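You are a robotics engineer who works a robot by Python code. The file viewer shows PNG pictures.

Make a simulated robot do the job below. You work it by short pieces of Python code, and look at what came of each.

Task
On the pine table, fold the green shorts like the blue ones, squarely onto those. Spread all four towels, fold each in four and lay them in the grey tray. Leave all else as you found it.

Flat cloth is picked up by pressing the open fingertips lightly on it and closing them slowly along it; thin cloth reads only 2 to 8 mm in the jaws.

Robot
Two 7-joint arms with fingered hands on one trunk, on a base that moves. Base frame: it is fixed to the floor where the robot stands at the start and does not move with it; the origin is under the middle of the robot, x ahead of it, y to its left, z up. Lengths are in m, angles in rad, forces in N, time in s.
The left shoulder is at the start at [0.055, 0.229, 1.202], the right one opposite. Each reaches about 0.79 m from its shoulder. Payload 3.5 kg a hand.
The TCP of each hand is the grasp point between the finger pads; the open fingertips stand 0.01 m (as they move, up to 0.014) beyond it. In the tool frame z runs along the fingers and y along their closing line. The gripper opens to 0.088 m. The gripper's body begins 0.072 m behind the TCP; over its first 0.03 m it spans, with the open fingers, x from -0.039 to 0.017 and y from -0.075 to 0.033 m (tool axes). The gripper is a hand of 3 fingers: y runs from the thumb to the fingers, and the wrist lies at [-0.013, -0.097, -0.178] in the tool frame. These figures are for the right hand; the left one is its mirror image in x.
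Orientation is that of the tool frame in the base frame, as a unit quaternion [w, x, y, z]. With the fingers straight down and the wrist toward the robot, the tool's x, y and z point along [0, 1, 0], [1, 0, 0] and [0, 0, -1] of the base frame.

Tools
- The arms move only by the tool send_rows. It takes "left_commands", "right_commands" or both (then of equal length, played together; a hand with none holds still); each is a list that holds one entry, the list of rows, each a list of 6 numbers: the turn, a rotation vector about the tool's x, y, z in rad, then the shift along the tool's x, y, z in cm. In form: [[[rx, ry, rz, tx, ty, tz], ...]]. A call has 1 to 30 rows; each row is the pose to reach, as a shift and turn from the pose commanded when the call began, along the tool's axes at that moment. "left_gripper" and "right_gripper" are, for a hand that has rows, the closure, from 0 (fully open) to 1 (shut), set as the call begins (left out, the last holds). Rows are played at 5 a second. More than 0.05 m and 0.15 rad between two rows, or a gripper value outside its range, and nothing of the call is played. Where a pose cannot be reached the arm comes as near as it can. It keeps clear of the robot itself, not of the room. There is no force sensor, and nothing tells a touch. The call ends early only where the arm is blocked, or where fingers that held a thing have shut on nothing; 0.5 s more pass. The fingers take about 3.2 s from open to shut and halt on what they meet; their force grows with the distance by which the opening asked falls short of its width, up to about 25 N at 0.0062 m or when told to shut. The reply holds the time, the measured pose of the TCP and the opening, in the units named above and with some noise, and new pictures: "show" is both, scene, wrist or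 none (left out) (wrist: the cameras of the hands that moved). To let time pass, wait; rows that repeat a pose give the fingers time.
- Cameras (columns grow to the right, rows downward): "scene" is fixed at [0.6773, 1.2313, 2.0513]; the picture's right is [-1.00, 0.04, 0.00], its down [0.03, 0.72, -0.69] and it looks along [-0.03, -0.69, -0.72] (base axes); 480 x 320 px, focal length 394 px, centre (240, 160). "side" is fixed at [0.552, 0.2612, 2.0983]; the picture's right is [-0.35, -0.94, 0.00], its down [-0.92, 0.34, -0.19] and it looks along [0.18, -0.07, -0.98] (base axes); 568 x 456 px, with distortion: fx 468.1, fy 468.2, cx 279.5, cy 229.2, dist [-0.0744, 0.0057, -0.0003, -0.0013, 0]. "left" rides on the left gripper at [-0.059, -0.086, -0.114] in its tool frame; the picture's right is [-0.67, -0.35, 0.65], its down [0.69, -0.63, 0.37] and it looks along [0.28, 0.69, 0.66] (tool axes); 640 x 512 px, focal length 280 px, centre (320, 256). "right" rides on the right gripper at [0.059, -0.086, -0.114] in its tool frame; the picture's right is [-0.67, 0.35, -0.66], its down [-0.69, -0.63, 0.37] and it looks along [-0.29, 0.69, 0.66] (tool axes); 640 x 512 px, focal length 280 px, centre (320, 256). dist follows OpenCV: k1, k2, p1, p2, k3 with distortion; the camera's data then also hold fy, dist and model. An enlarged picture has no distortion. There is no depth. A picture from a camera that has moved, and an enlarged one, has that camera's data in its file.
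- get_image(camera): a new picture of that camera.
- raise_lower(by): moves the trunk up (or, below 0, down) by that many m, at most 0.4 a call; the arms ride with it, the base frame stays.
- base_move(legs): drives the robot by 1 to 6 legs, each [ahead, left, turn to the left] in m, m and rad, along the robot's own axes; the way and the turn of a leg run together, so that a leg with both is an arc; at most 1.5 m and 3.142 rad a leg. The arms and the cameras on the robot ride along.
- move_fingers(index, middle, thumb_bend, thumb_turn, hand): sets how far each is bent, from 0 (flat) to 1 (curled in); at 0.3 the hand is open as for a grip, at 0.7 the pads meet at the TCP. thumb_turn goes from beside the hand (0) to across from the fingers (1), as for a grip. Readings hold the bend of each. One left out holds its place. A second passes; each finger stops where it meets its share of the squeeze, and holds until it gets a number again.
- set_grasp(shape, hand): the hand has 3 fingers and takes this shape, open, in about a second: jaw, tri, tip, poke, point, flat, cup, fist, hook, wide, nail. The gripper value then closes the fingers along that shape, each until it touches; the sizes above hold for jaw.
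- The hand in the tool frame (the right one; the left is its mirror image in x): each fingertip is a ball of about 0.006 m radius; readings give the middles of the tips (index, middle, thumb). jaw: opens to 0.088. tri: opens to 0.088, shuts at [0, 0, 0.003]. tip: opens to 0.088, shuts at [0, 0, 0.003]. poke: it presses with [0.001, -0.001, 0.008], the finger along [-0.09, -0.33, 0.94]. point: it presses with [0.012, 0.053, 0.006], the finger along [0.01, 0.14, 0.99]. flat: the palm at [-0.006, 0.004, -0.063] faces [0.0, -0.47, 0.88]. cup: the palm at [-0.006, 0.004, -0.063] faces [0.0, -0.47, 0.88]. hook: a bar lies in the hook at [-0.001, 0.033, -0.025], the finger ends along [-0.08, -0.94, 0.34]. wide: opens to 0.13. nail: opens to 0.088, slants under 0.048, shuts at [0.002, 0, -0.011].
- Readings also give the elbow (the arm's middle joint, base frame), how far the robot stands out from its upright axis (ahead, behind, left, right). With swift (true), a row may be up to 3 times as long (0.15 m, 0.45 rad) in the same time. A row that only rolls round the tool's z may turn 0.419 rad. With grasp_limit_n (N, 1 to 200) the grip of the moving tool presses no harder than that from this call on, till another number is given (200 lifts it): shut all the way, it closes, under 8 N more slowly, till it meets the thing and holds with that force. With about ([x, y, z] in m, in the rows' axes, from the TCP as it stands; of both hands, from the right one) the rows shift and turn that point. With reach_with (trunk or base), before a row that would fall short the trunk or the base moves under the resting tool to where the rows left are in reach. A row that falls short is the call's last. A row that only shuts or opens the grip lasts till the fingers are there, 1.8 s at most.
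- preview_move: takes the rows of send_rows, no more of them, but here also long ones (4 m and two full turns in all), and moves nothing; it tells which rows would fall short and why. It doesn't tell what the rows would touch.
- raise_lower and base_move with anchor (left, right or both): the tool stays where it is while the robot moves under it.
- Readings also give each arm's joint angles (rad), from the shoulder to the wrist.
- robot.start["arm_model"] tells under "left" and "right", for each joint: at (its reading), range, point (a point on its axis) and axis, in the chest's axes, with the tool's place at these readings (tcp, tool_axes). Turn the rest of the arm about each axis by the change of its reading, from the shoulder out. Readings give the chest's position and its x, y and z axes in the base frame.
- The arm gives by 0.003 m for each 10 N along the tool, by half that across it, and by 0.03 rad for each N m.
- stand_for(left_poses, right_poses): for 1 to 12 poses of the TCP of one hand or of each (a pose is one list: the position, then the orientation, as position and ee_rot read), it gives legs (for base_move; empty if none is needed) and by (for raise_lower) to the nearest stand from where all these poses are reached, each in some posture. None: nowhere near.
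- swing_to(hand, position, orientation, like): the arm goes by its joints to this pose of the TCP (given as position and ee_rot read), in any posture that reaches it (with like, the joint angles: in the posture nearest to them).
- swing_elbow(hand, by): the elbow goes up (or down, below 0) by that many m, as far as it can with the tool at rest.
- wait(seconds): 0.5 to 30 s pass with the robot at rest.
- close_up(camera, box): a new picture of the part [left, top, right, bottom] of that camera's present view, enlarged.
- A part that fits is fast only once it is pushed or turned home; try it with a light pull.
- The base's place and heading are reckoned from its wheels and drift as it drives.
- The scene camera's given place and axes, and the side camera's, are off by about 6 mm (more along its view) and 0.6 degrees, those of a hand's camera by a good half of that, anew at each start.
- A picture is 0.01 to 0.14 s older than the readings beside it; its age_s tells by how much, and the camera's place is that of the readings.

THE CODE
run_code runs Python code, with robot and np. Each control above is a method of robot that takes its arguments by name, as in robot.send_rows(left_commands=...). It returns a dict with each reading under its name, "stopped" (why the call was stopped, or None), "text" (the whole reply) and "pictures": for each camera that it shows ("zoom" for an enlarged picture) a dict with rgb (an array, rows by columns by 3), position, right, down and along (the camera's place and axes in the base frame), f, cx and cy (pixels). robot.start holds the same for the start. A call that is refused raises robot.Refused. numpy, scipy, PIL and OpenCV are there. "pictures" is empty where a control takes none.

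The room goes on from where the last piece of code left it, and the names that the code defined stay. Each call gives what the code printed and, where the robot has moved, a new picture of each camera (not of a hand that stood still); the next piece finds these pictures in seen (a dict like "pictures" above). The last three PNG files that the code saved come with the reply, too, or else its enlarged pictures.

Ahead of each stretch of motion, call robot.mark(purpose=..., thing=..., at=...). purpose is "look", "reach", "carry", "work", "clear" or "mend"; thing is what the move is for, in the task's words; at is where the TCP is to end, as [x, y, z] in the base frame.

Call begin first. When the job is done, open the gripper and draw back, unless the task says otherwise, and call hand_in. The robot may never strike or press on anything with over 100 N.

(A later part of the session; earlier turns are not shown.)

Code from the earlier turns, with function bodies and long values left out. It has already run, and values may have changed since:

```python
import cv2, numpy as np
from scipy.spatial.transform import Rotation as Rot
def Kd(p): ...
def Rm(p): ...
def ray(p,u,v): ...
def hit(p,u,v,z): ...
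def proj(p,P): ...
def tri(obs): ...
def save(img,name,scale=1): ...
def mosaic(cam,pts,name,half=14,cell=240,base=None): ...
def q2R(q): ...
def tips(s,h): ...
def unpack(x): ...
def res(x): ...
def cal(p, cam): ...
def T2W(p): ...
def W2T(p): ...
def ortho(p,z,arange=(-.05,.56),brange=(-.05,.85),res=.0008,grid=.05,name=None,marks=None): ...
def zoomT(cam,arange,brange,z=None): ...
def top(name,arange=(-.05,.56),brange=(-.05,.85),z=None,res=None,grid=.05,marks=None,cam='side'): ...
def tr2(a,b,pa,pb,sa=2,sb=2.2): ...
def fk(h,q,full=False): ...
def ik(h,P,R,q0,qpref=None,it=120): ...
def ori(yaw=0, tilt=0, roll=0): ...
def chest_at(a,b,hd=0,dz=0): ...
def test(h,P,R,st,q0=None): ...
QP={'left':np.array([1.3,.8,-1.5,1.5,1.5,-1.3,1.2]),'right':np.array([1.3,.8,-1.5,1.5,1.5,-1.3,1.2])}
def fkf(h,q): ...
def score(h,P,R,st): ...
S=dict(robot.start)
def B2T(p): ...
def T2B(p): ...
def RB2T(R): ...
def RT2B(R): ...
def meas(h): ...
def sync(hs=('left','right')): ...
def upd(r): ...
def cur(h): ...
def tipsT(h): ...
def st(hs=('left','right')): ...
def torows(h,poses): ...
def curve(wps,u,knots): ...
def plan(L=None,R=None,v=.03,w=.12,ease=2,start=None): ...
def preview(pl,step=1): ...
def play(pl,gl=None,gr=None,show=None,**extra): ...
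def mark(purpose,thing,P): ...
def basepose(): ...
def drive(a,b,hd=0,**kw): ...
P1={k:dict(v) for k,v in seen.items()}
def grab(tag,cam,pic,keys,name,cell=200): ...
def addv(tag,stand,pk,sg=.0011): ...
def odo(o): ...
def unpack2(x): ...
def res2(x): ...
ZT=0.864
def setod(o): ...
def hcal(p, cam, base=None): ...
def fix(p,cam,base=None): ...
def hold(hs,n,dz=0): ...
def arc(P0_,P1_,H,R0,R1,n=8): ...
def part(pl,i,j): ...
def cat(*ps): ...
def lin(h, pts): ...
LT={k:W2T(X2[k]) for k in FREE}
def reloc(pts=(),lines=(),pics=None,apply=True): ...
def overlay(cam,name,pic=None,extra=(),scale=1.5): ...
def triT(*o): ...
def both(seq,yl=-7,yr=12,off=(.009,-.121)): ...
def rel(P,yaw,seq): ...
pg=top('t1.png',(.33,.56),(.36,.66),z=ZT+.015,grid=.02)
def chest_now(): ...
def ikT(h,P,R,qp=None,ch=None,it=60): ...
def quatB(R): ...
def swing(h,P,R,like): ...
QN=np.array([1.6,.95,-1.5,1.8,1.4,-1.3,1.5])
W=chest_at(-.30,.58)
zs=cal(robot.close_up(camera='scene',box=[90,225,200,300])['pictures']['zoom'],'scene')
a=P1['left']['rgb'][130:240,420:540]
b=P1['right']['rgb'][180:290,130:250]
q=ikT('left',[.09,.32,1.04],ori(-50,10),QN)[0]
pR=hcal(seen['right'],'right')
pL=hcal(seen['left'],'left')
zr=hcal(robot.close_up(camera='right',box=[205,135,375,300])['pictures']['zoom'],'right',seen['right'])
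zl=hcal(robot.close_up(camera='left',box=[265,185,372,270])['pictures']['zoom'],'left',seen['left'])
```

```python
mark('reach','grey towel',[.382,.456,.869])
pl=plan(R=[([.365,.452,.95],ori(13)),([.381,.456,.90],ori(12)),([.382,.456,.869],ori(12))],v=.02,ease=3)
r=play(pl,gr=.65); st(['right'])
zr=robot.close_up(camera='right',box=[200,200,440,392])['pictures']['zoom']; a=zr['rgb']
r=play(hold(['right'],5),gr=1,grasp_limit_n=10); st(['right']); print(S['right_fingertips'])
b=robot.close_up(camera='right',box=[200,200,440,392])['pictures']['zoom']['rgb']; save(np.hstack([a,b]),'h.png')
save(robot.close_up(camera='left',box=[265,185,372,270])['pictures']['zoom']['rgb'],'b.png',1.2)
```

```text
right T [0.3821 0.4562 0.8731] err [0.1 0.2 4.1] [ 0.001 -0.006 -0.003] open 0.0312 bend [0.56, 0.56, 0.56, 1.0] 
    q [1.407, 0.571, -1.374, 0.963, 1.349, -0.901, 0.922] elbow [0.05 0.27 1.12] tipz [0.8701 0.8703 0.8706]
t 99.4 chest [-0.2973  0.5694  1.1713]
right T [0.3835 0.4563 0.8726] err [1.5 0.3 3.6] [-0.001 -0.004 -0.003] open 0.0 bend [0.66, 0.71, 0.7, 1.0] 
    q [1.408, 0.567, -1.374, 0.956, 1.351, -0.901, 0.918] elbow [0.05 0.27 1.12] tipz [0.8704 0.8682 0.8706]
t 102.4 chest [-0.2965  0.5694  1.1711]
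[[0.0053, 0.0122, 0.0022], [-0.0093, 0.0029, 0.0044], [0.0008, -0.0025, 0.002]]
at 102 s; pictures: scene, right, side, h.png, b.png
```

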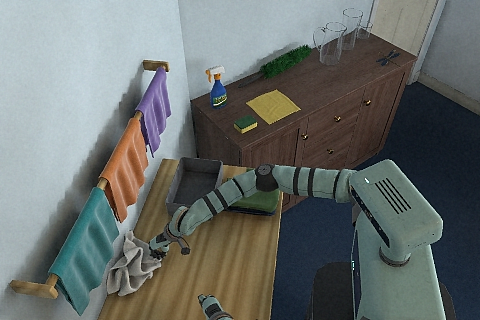

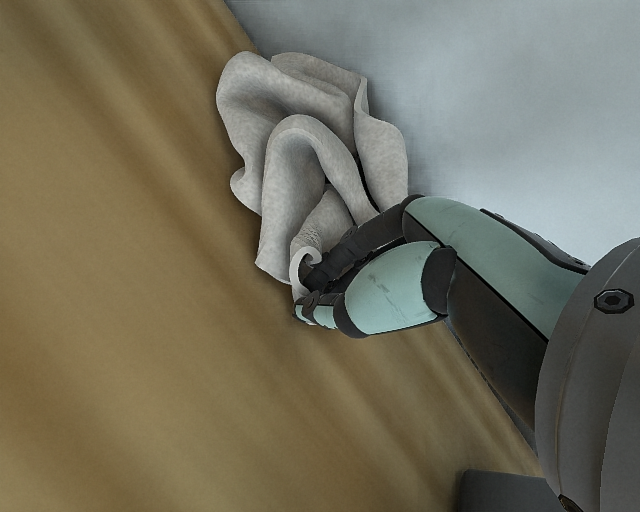

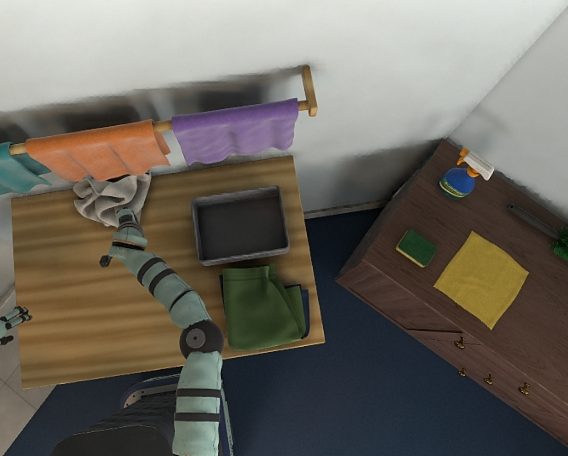

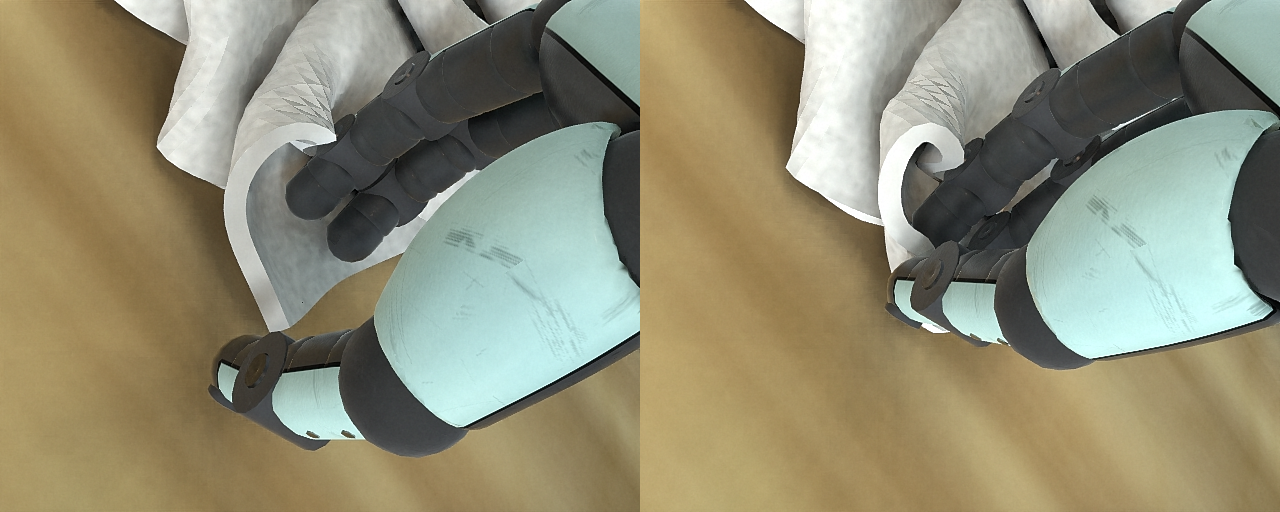

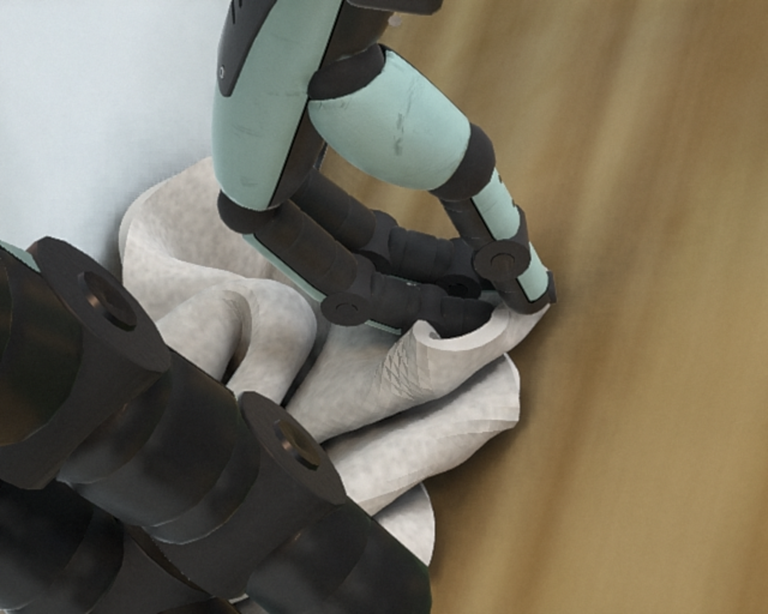

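```python
a=robot.close_up(camera='right',box=[265,245,372,330])['pictures']['zoom']['rgb']; save(a,'a.png',1.3)
save(robot.close_up(camera='scene',box=[120,228,200,281])['pictures']['zoom']['rgb'],'b.png',2)
```

```text
at 102 s; pictures: a.png, b.png
```

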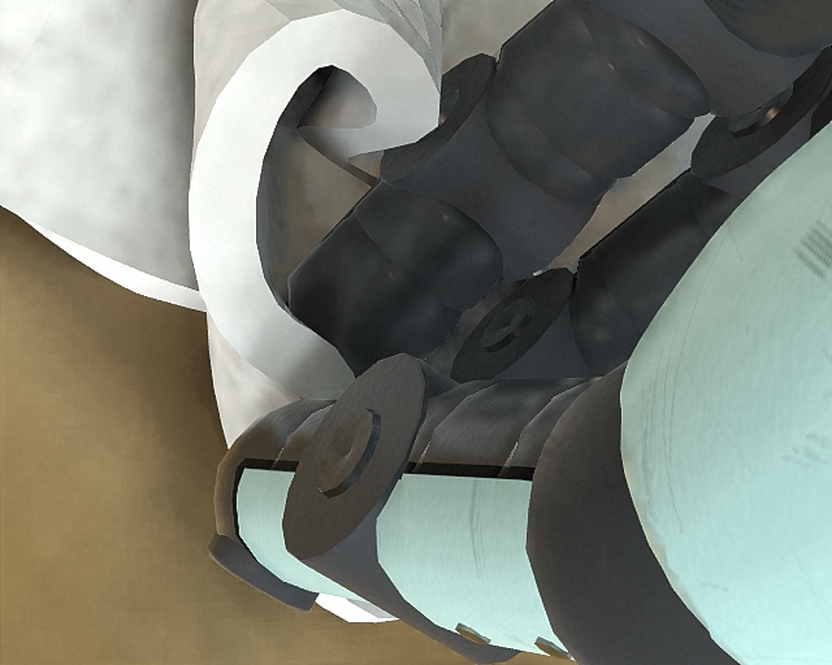

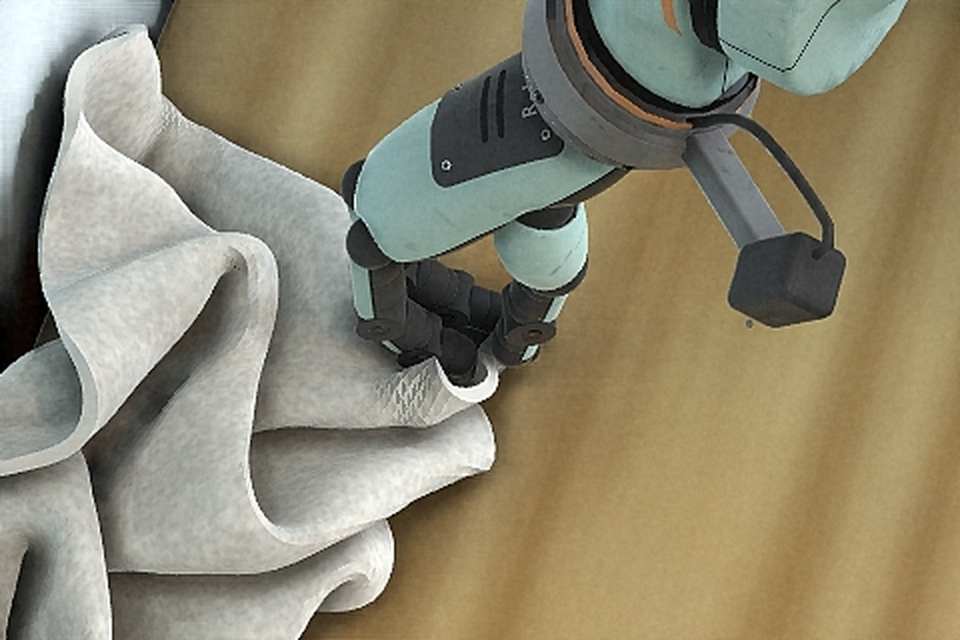

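```python
mark('work','grey towel',[.17,.50,1.34])
pl=plan(R=[([.375,.457,.90],ori(12)),([.34,.465,.98],ori(12,5))],v=.015,ease=2)
r=play(pl); st(['right']); print(S['right_fingertips'])
a=robot.close_up(camera='right',box=[200,200,440,392])['pictures']['zoom']['rgb']; save(a,'a.png',1)
```

```text
right T [0.34   0.4643 0.9797] err [-0.  -0.7 -0.3] [-0.003  0.003 -0.005] open 0.0 bend [0.65, 0.71, 0.7, 1.0] 
    q [1.559, 0.827, -1.391, 1.459, 1.325, -1.105, 1.283] elbow [0.04 0.21 1.19] tipz [0.9785 0.9755 0.9775]
t 104.8 chest [-0.2953  0.5689  1.1698]
[[0.0053, 0.0122, 0.0022], [-0.0094, 0.0016, 0.0044], [0.0008, -0.0025, 0.002]]
at 105 s; pictures: scene, right, side, a.png
```

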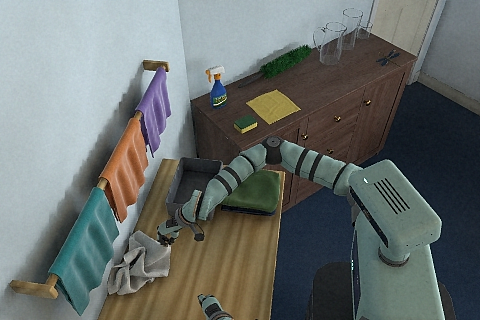

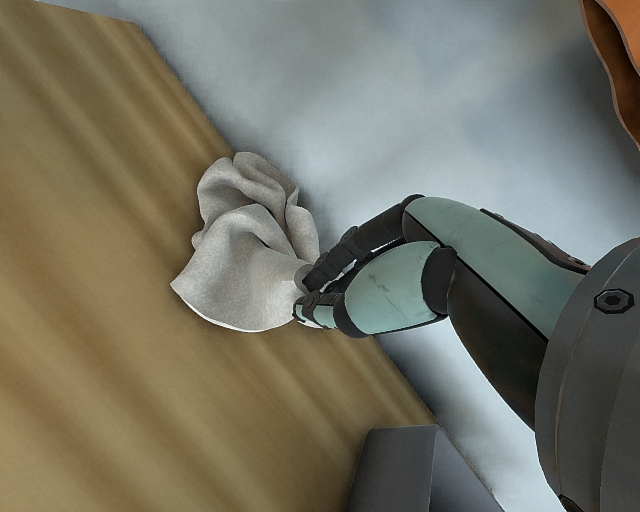

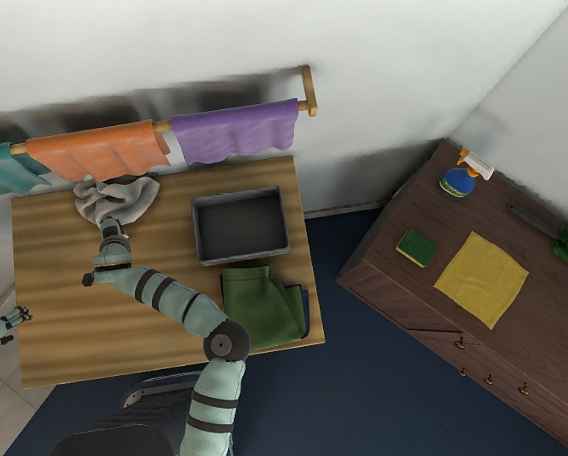

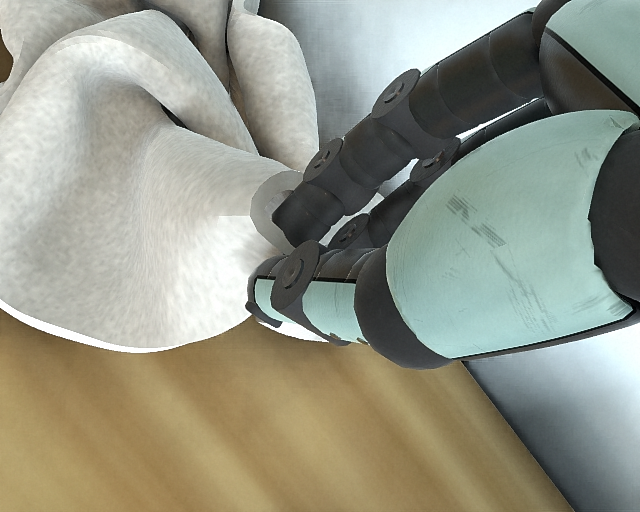

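```python
pl=plan(R=[([.26,.475,1.14],ori(13,15)),([.20,.48,1.335],ori(15,30))],v=.028,ease=3)
r=play(pl); st(['right'])
pl_=robot.get_image(camera='left')['pictures']['left']; save(pl_['rgb'],'a.png',1.4)
save(robot.close_up(camera='scene',box=[120,120,330,300])['pictures']['zoom']['rgb'],'b.png',2)
```

```text
right T [0.1995 0.4797 1.3351] err [-0.5 -0.3  0.1] [-0.005 -0.003 -0.005] open 0.0 bend [0.65, 0.71, 0.7, 1.0] 
    q [2.098, 1.199, -1.131, 1.955, 1.656, -1.52, 1.566] elbow [-0.04  0.16  1.35] tipz [1.3391 1.3321 1.331 ]
t 108.7 chest [-0.2964  0.5687  1.1711]
at 109 s; pictures: scene, right, side, a.png, b.png
```

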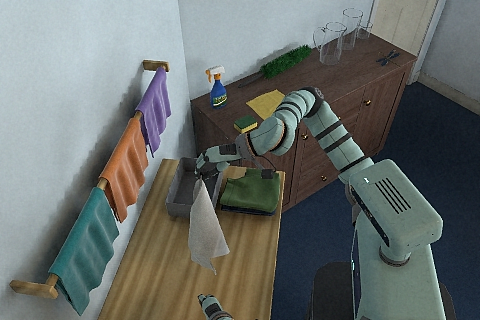

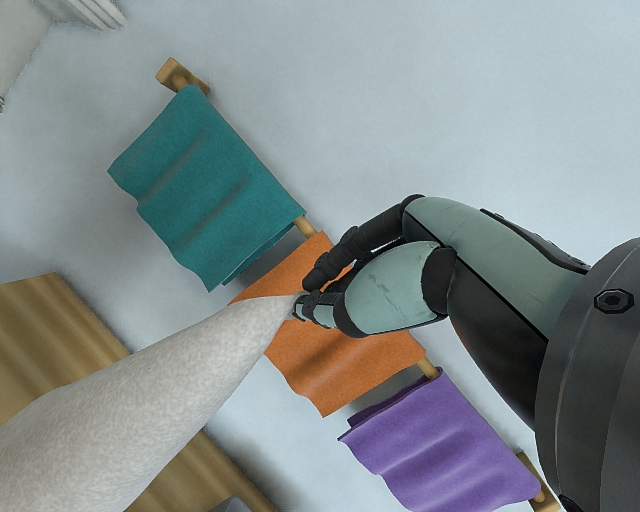

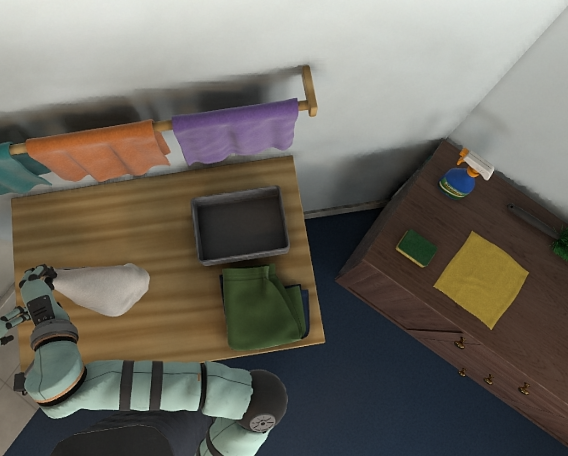

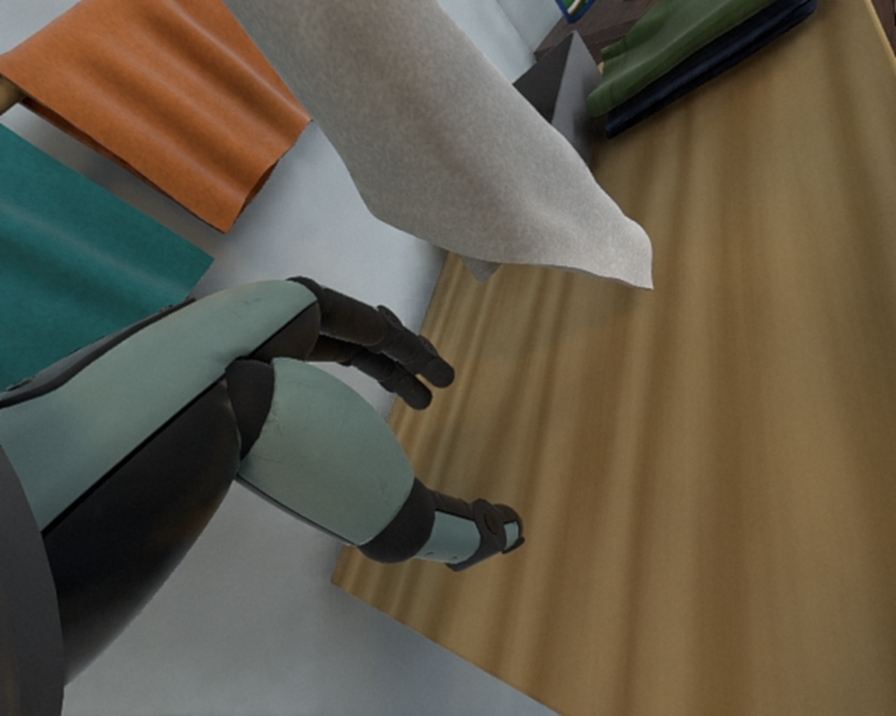

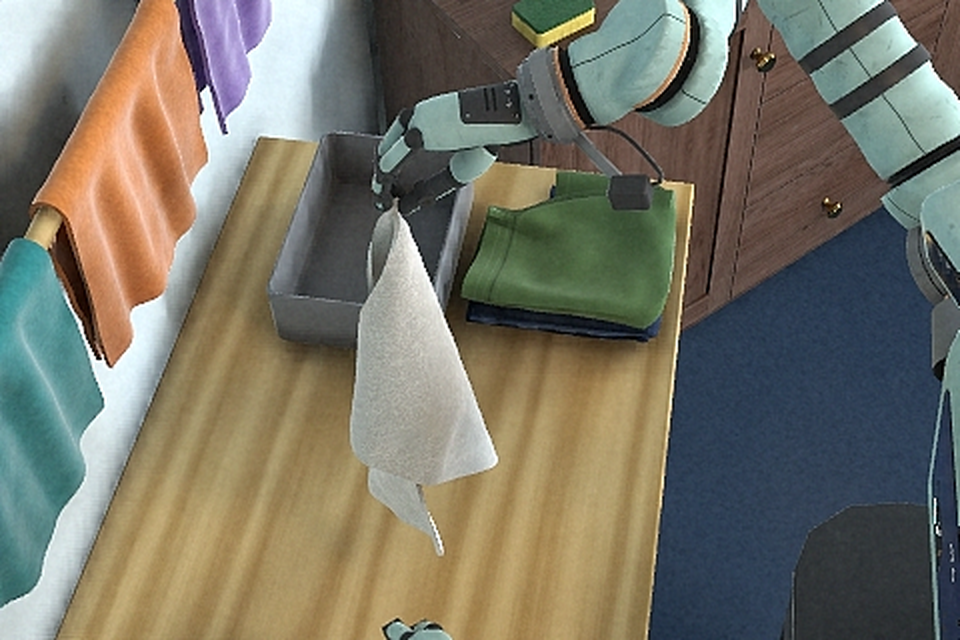

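```python
zs=cal(robot.close_up(camera='scene',box=[150,165,290,285])['pictures']['zoom'],'scene'); save(zs['rgb'],'b.png',2.2)
zz=cal(robot.close_up(camera='side',box=[30,240,170,340])['pictures']['zoom'],'side'); save(zz['rgb'],'a.png',1.8)
bl=robot.get_image(camera='left')['pictures']['left']
zl=hcal(robot.close_up(camera='left',box=[140,0,490,260])['pictures']['zoom'],'left',bl); save(zl['rgb'],'c.png',1.6)
```

```text
at 114 s; pictures: b.png, a.png, c.png
```

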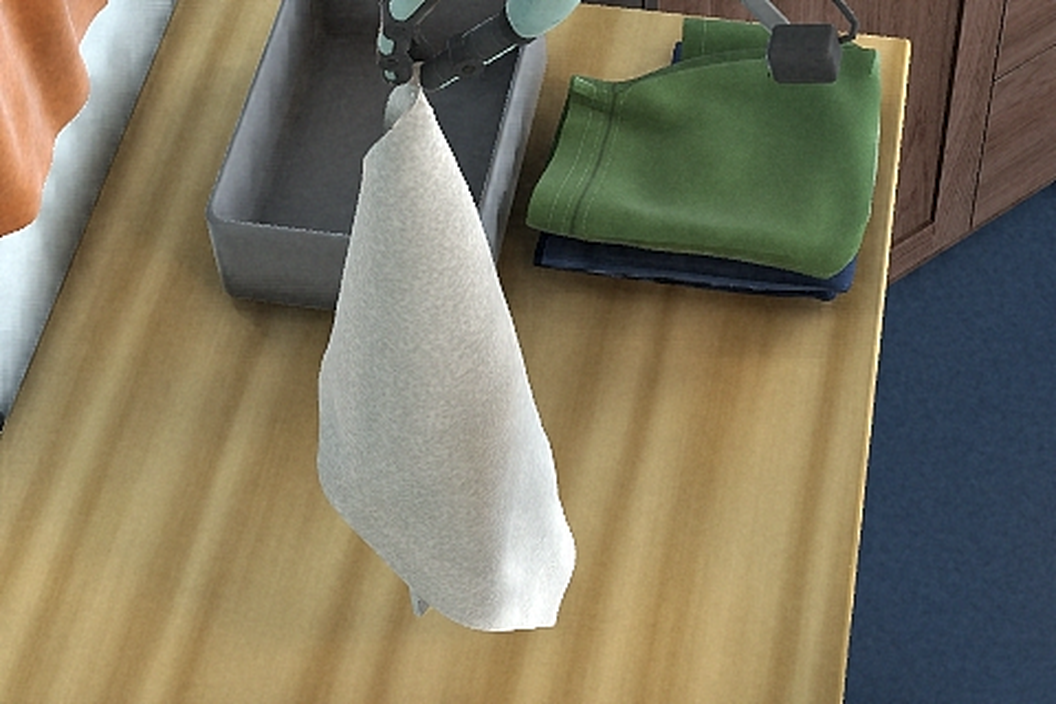

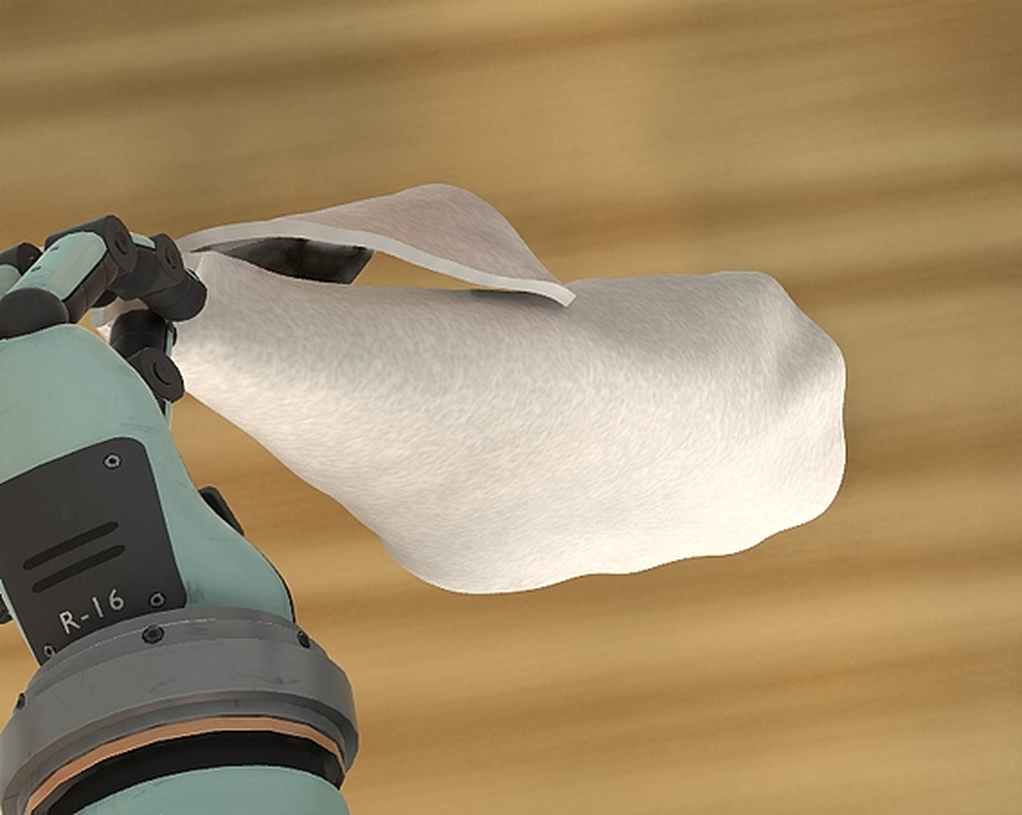

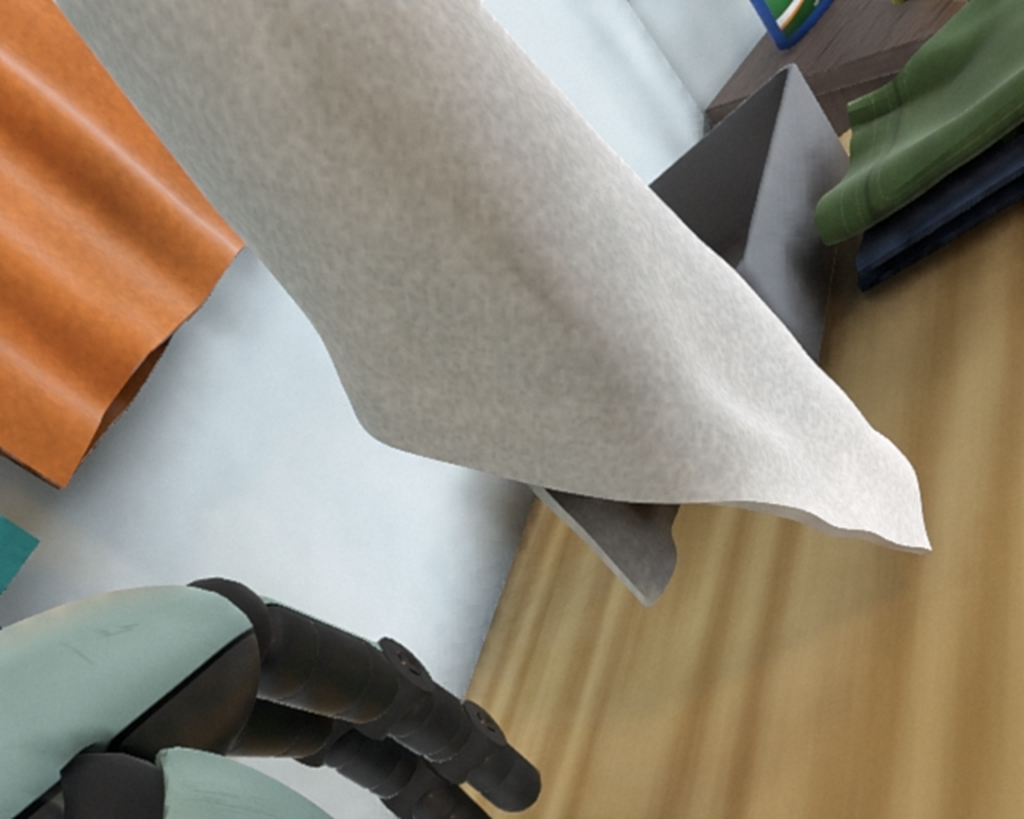

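```python
PA=B2T(meas('right')[0])
for nm,l,s_ in [('low1',(930,548),(556,626)),('low2',(650,603),(420,615))]:
    Xx,e=triT((zl,l[0]/1.6,l[1]/1.6),(zs,s_[0]/2.2,s_[1]/2.2)); print(nm,Xx,e,np.linalg.norm(Xx-PA))
o,r_=ray(zz,572/1.8,298/1.8)
for z in [1.16,1.13,1.10,1.07]:
    Xx=W2T(hit(zz,572/1.8,298/1.8,z)); print(Xx,np.linalg.norm(Xx-PA),proj(zs,T2W(Xx))*2.2,proj(zl,T2W(Xx))*1.6)
zs2=cal(robot.close_up(camera='scene',box=[150,165,290,285])['pictures']['zoom'],'scene'); save(zs2['rgb'],'b.png',1.5)
print(np.abs(zs2['rgb'].astype(int)-zs['rgb']).mean())
zl2=hcal(robot.close_up(camera='left',box=[290,140,397,225])['pictures']['zoom'],'left',bl); save(zl2['rgb'],'c.png',1.2)
save(robot.get_image(camera='right')['pictures']['right']['rgb'],'a.png')
```

```text
low1 [0.1584 0.4906 0.896 ] [0.0023, 0.0023] 0.4411724813709064
low2 [0.223  0.538  0.9681] [0.004, 0.004] 0.37239242810884066
[0.2184 0.4416 1.16  ] 0.18018684571150426 [[438.2506 245.8522]] [[323.3506 -46.4762]]
[0.2229 0.4519 1.13  ] 0.20828856227747916 [[428.863  298.8592]] [[384.6593  76.2934]]
[0.2274 0.4622 1.1   ] 0.23739335169416376 [[419.7225 350.4716]] [[439.2847 185.6797]]
[0.232  0.4726 1.07  ] 0.26717360297449005 [[410.8193 400.7435]] [[488.263  283.7581]]
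4.279880642361111
at 118 s; pictures: b.png, c.png, a.png
```

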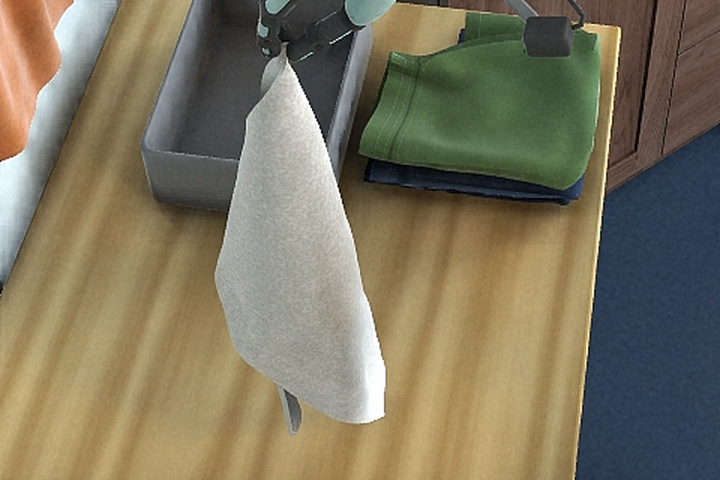

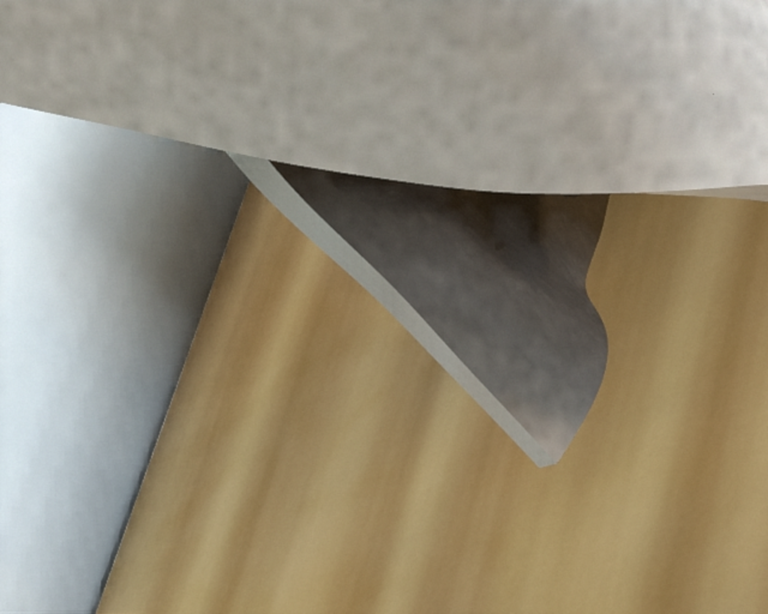

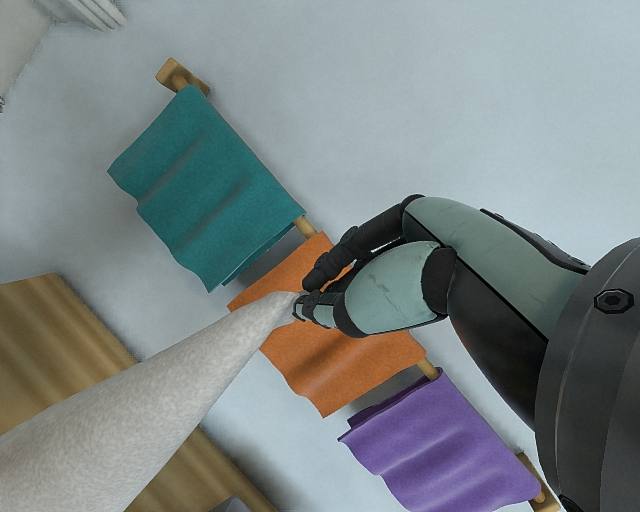

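```python
RB_=ori(5,0,-82); print(RB_)
print(ikT('left',[.223,.525,.98],RB_,S['left_joint angles']))
pl=plan(L=[([.20,.64,1.0],ori(-10,3,-60)),([.22,.59,.985],RB_)],v=.025,w=.13,ease=2)
r=robot.preview_move(left_commands=[torows('left',pl['left'])]); print(len(pl['left']),r['text'][:400])
if 'every row is in reach' in r['text']:
    mark('reach','grey towel',[.223,.525,.98])
    r=play(pl,gl=.5); st(['left'])
    zs=cal(robot.close_up(camera='scene',box=[150,195,290,300])['pictures']['zoom'],'scene'); save(zs['rgb'],'b.png',2.2)
    bl=robot.get_image(camera='left')['pictures']['left']
    zl=hcal(robot.close_up(camera='left',box=[200,130,520,386])['pictures']['zoom'],'left',bl); save(zl['rgb'],'c.png',1.6)
```

```text
[[-0.0121  0.9962  0.0863]
 [ 0.1386  0.0872 -0.9865]
 [-0.9903  0.     -0.1392]]
(array([ 0.5422,  0.3076, -0.5055,  1.7631,  0.8464, -0.5646,  1.4465]), np.float64(3.3862271201371993e-16), array([-0.102 ,  0.8698,  0.913 ]), array([0.111 , 0.6938, 0.9922]))
15 every row is in reach
left fingertips at the last pose, as now bent (base frame): [[0.819, 0.701, 0.99], [0.819, 0.703, 0.975], [0.752, 0.708, 0.985]]
left T [0.2202 0.5891 0.9852] err [ 0.2 -0.9  0.2] [ 0.001 -0.001 -0.002] open 0.0438 bend [0.5, 0.5, 0.5, 1.0] 
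    q [0.592, 0.658, -0.642, 1.861, 0.806, -0.365, 1.684] elbow [-0.09  0.96  0.96] tipz [0.9901 0.9765 0.9844]
t 122.8 chest [-0.2964  0.5682  1.1711]
at 123 s; pictures: scene, left, side, b.png, c.png
```

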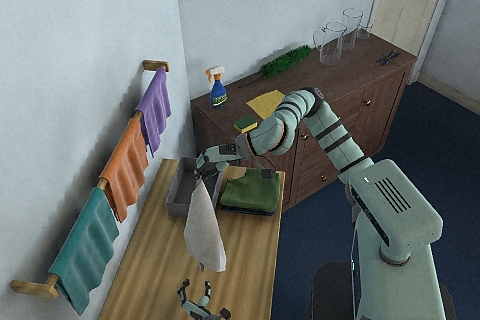

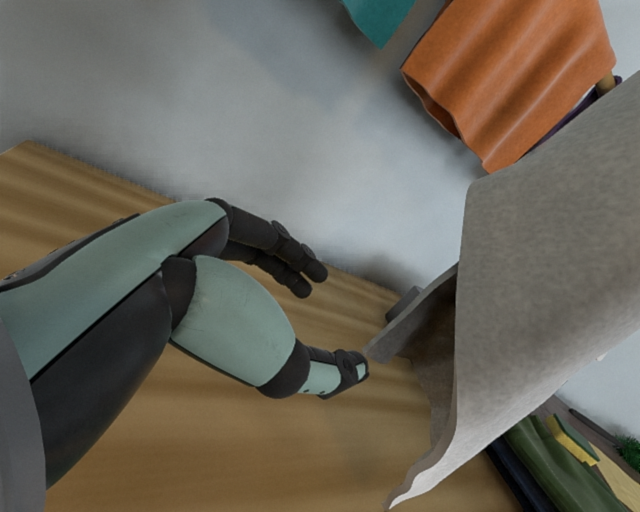

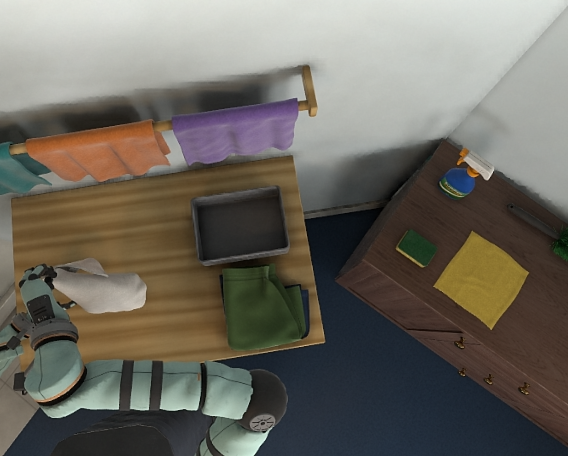

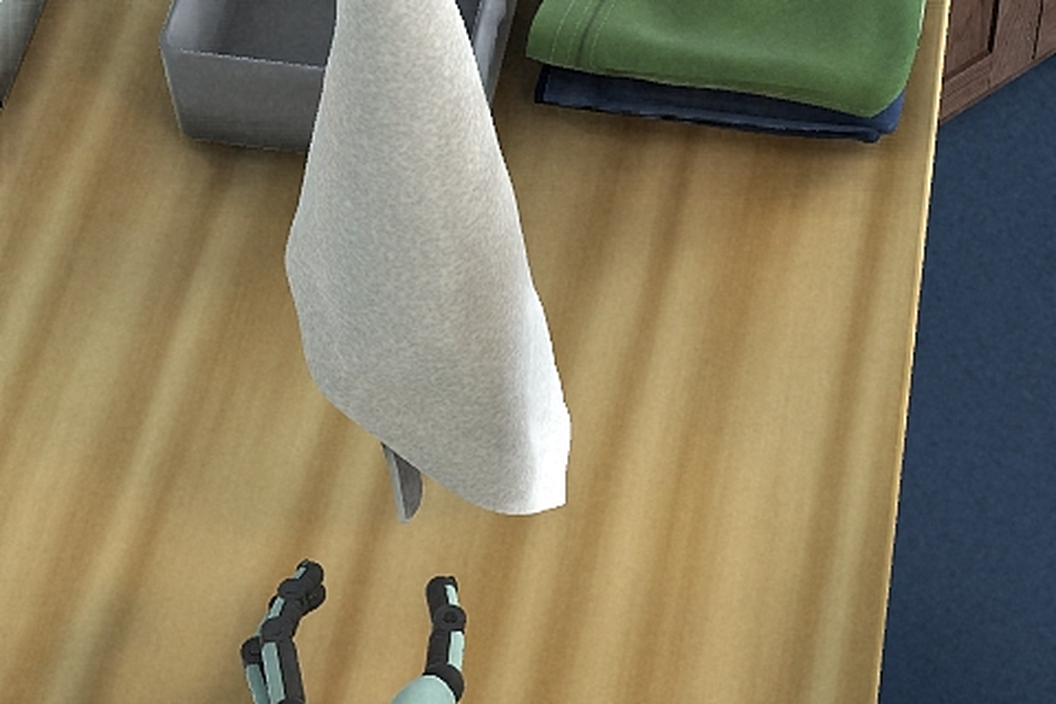

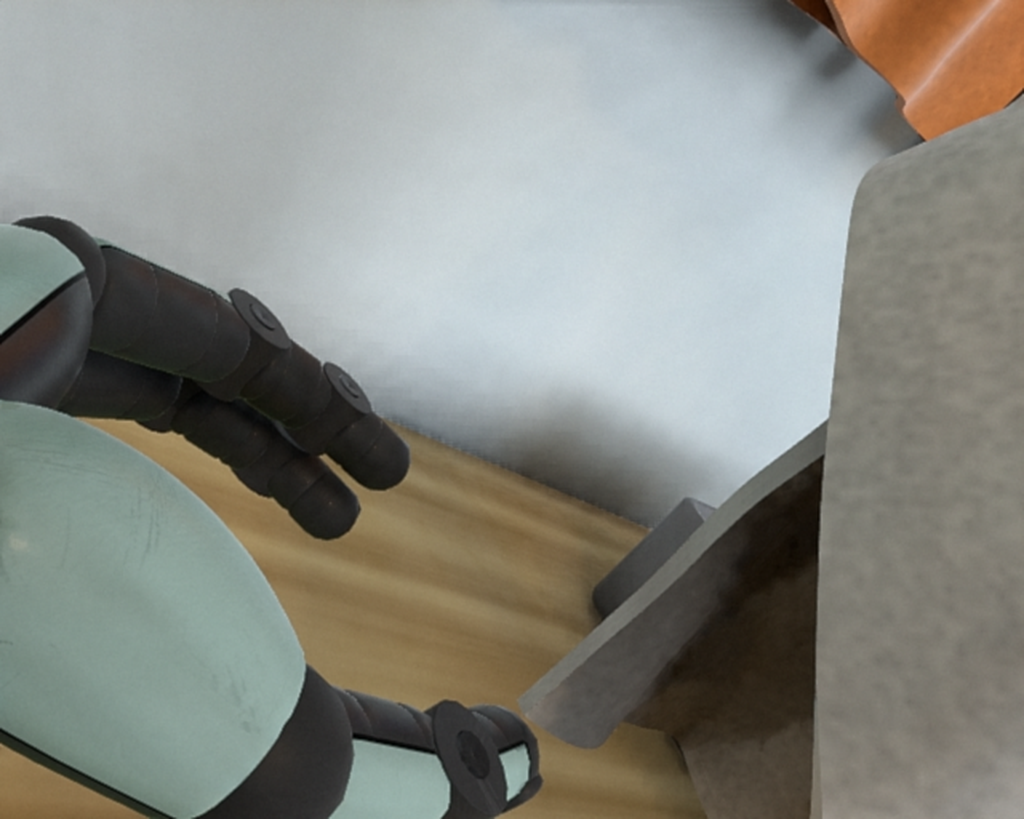

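```python
Bc,e=triT((zl,522/1.6,705/1.6),(zs,403/2.2,520/2.2)); print(Bc,e)
print(triT((zl,595/1.6,745/1.6),(zs,421/2.2,500/2.2)))
# a point up the long edge: intersect left ray with the plane of the edge seen by the scene camera
o1,r1=ray(zs,403/2.2,520/2.2); _,r2=ray(zs,382/2.2,442/2.2); n=np.cross(r1,r2)
for u,v in [(640,592),(740,490),(825,425)]:
    o,r_=ray(zl,u/1.6,v/1.6); print(W2T(o+r_*((o1-o)@n)/(r_@n)))
```

```text
[0.2215 0.5428 0.9653] [0.0015, 0.0015]
(array([0.2134, 0.5323, 0.9688]), [0.0007, 0.0007])
[0.2178 0.5515 1.0029]
[0.2209 0.548  1.0269]
[0.2326 0.5262 1.0415]
at 123 s; pictures: none, as the robot has not moved
```

```python
pLb=hcal(bl,'left')
def curve3d(pa,ptsa,pb,ptsb):
    # for each point in a, the best matching point on polyline b
    ptsb=np.array(ptsb,float); dense=np.concatenate([np.linspace(p,q,25) for p,q in zip(ptsb,ptsb[1:])])
    for u,v in ptsa:
        res_=[tri([(pa,u,v),(pb,*w)]) for w in dense]; k=int(np.argmin([x[1][0] for x in res_])); print((round(u),round(v)),W2T(res_[k][0]),res_[k][1][0])
curve3d(pLb,[(467,190),(459,250),(455,320),(452,380),(448,425),(420,465)],zs,np.array([(288,262),(300,325),(315,382),(382,442),(440,488),(480,508),(520,514),(565,505)])/2.2)
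```

```text
(467, 190) [0.2505 0.5425 1.0757] 0.0011
(459, 250) [0.2225 0.5496 1.0492] 0.0001
(455, 320) [0.1932 0.5569 1.0264] 0.0001
(452, 380) [0.1762 0.5525 1.0073] 0.0
(448, 425) [0.1656 0.5437 0.99  ] 0.0001
(420, 465) [0.1631 0.5207 0.9517] 0.0002
at 123 s; pictures: none, as the robot has not moved
```

```python
pl=plan(L=[([.216,.529,.981],RB_)],v=.012,ease=2)
r=play(pl,gl=.62); a=robot.close_up(camera='left',box=[240,200,480,392])['pictures']['zoom']['rgb']
r=play(hold(['left'],5),gl=1,grasp_limit_n=10); st(['left']); print(S['left_fingertips'])
b=robot.close_up(camera='left',box=[240,200,480,392])['pictures']['zoom']['rgb']; save(np.hstack([a,b]),'h.png')
zs=cal(robot.close_up(camera='scene',box=[150,195,290,300])['pictures']['zoom'],'scene'); save(zs['rgb'],'b.png',1.8)
```

```text
left T [0.2163 0.528  0.982 ] err [ 0.3 -1.   1. ] [ 0.001 -0.001 -0.002] open 0.0 bend [0.69, 0.7, 0.7, 1.0] 
    q [0.59, 0.431, -0.621, 1.813, 0.675, -0.49, 1.707] elbow [-0.09  0.9   0.93] tipz [0.9882 0.9727 0.9822]
t 127.6 chest [-0.2964  0.568   1.1711]
[[-0.0069, 0.002, 0.0044], [0.0088, 0.0028, 0.0043], [-0.0008, -0.0088, 0.0041]]
at 128 s; pictures: scene, left, side, h.png, b.png
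```

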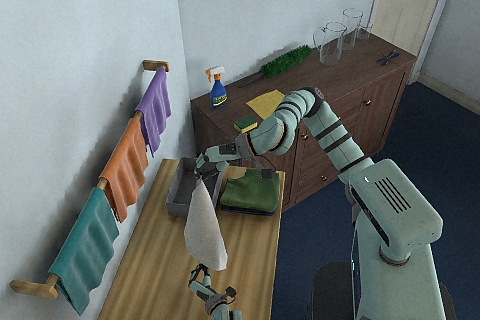

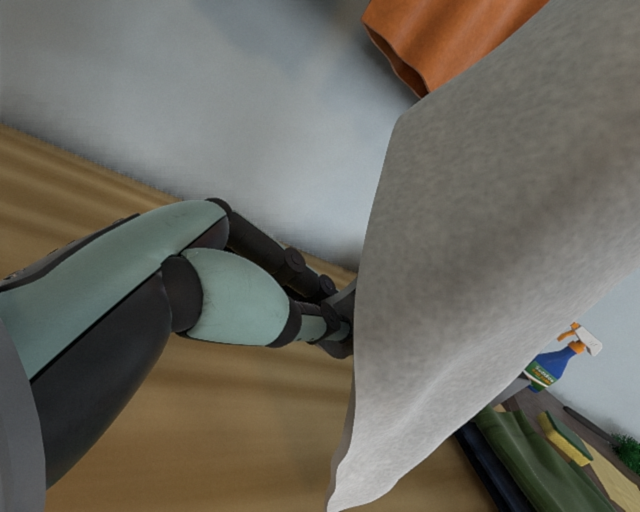

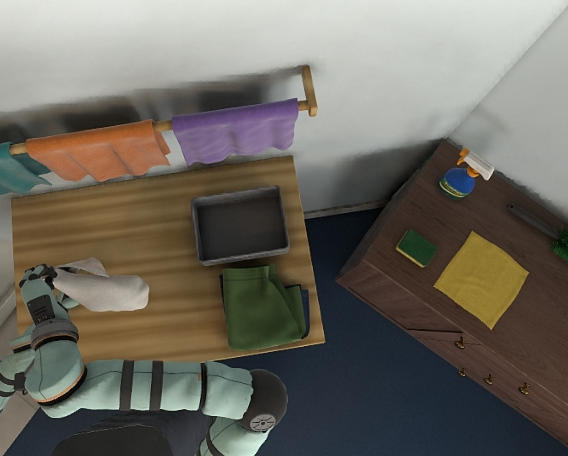

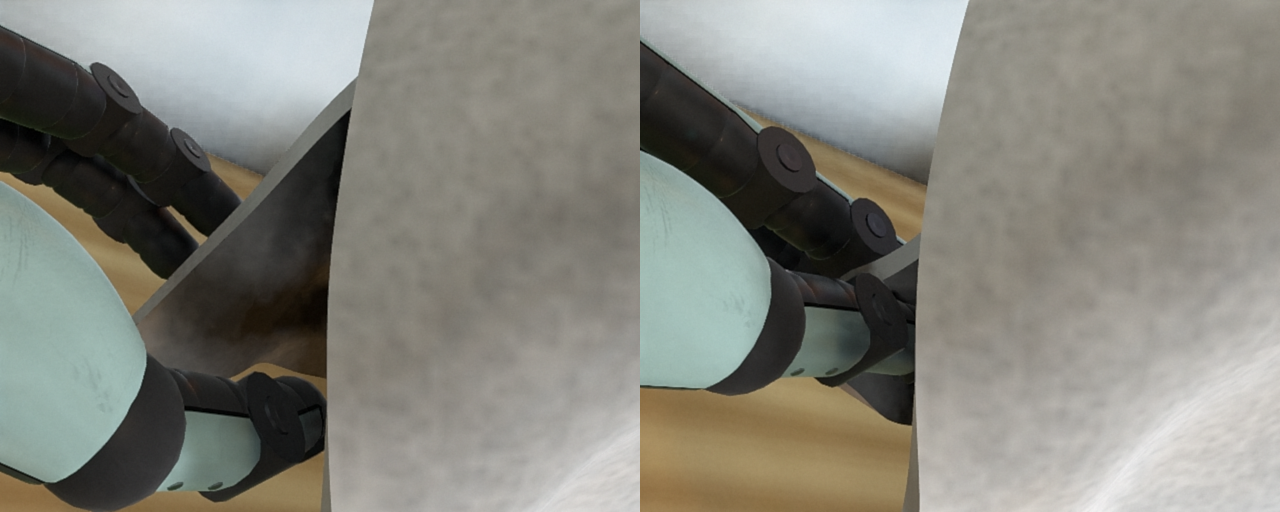

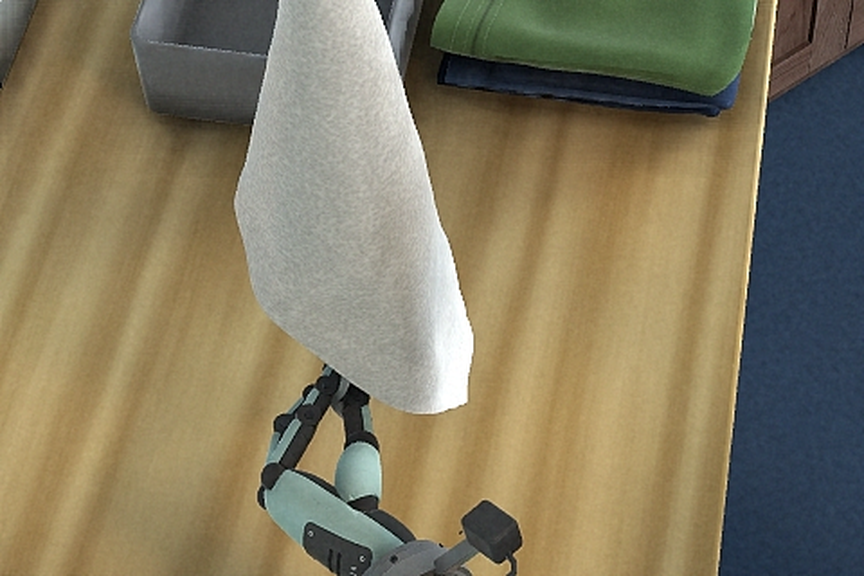

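```python
pl=plan(L=[([.30,.60,1.02],ori(0,0,-65)),([.305,.67,1.10],ori(-5,0,-42)),([.25,.73,1.165],ori(-5,5,-25))],R=[([.15,.45,1.29],ori(50,30)),([.13,.41,1.22],ori(78,28)),([.21,.388,1.165],ori(78,25))],v=.024,w=.1,ease=3)
print(max(np.linalg.norm(a[0]-b[0]) for a,b in zip(pl['left'],pl['right'])))
def ok(pl,quiet=False):
    N=len(next(iter(pl.values()))); idx=np.unique(np.linspace(0,N-1,min(30,N)).round().astype(int))
    r=robot.preview_move(**{h+'_commands':[torows(h,[x[i] for i in idx])] for h,x in pl.items()})
    good='every row is in reach' in r['text']
    if not good and not quiet: print('PREVIEW',N,r['text'][:900])
    return good
def scn(box,name='b.png',sc=2.0):
    z=cal(robot.close_up(camera='scene',box=box)['pictures']['zoom'],'scene'); save(z['rgb'],name,sc); return z
if ok(pl):
    mark('work','grey towel',[.25,.73,1.165]); r=play(pl); st(); zs=scn([110,160,320,320])
```

```text
0.3574366079687215
left T [0.251  0.7296 1.1652] err [ 1.  -0.4  0.2] [ 0.003  0.    -0.   ] open 0.0 bend [0.69, 0.7, 0.7, 1.0] 
    q [1.59, 1.302, -1.061, 1.82, 1.833, -1.157, 1.332] elbow [-0.05  1.03  1.25] tipz [1.1643 1.1579 1.1611]
right T [0.2099 0.3874 1.1649] err [-0.1 -0.6 -0.1] [-0.001  0.004 -0.003] open 0.0 bend [0.65, 0.71, 0.7, 1.0] 
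    q [1.201, 1.237, -0.614, 1.606, 2.649, -1.34, -0.384] elbow [-0.05  0.1   1.18] tipz [1.1678 1.1616 1.161 ]
t 134.2 chest [-0.2956  0.5681  1.1709]
at 134 s; pictures: scene, right, left, side, b.png
```

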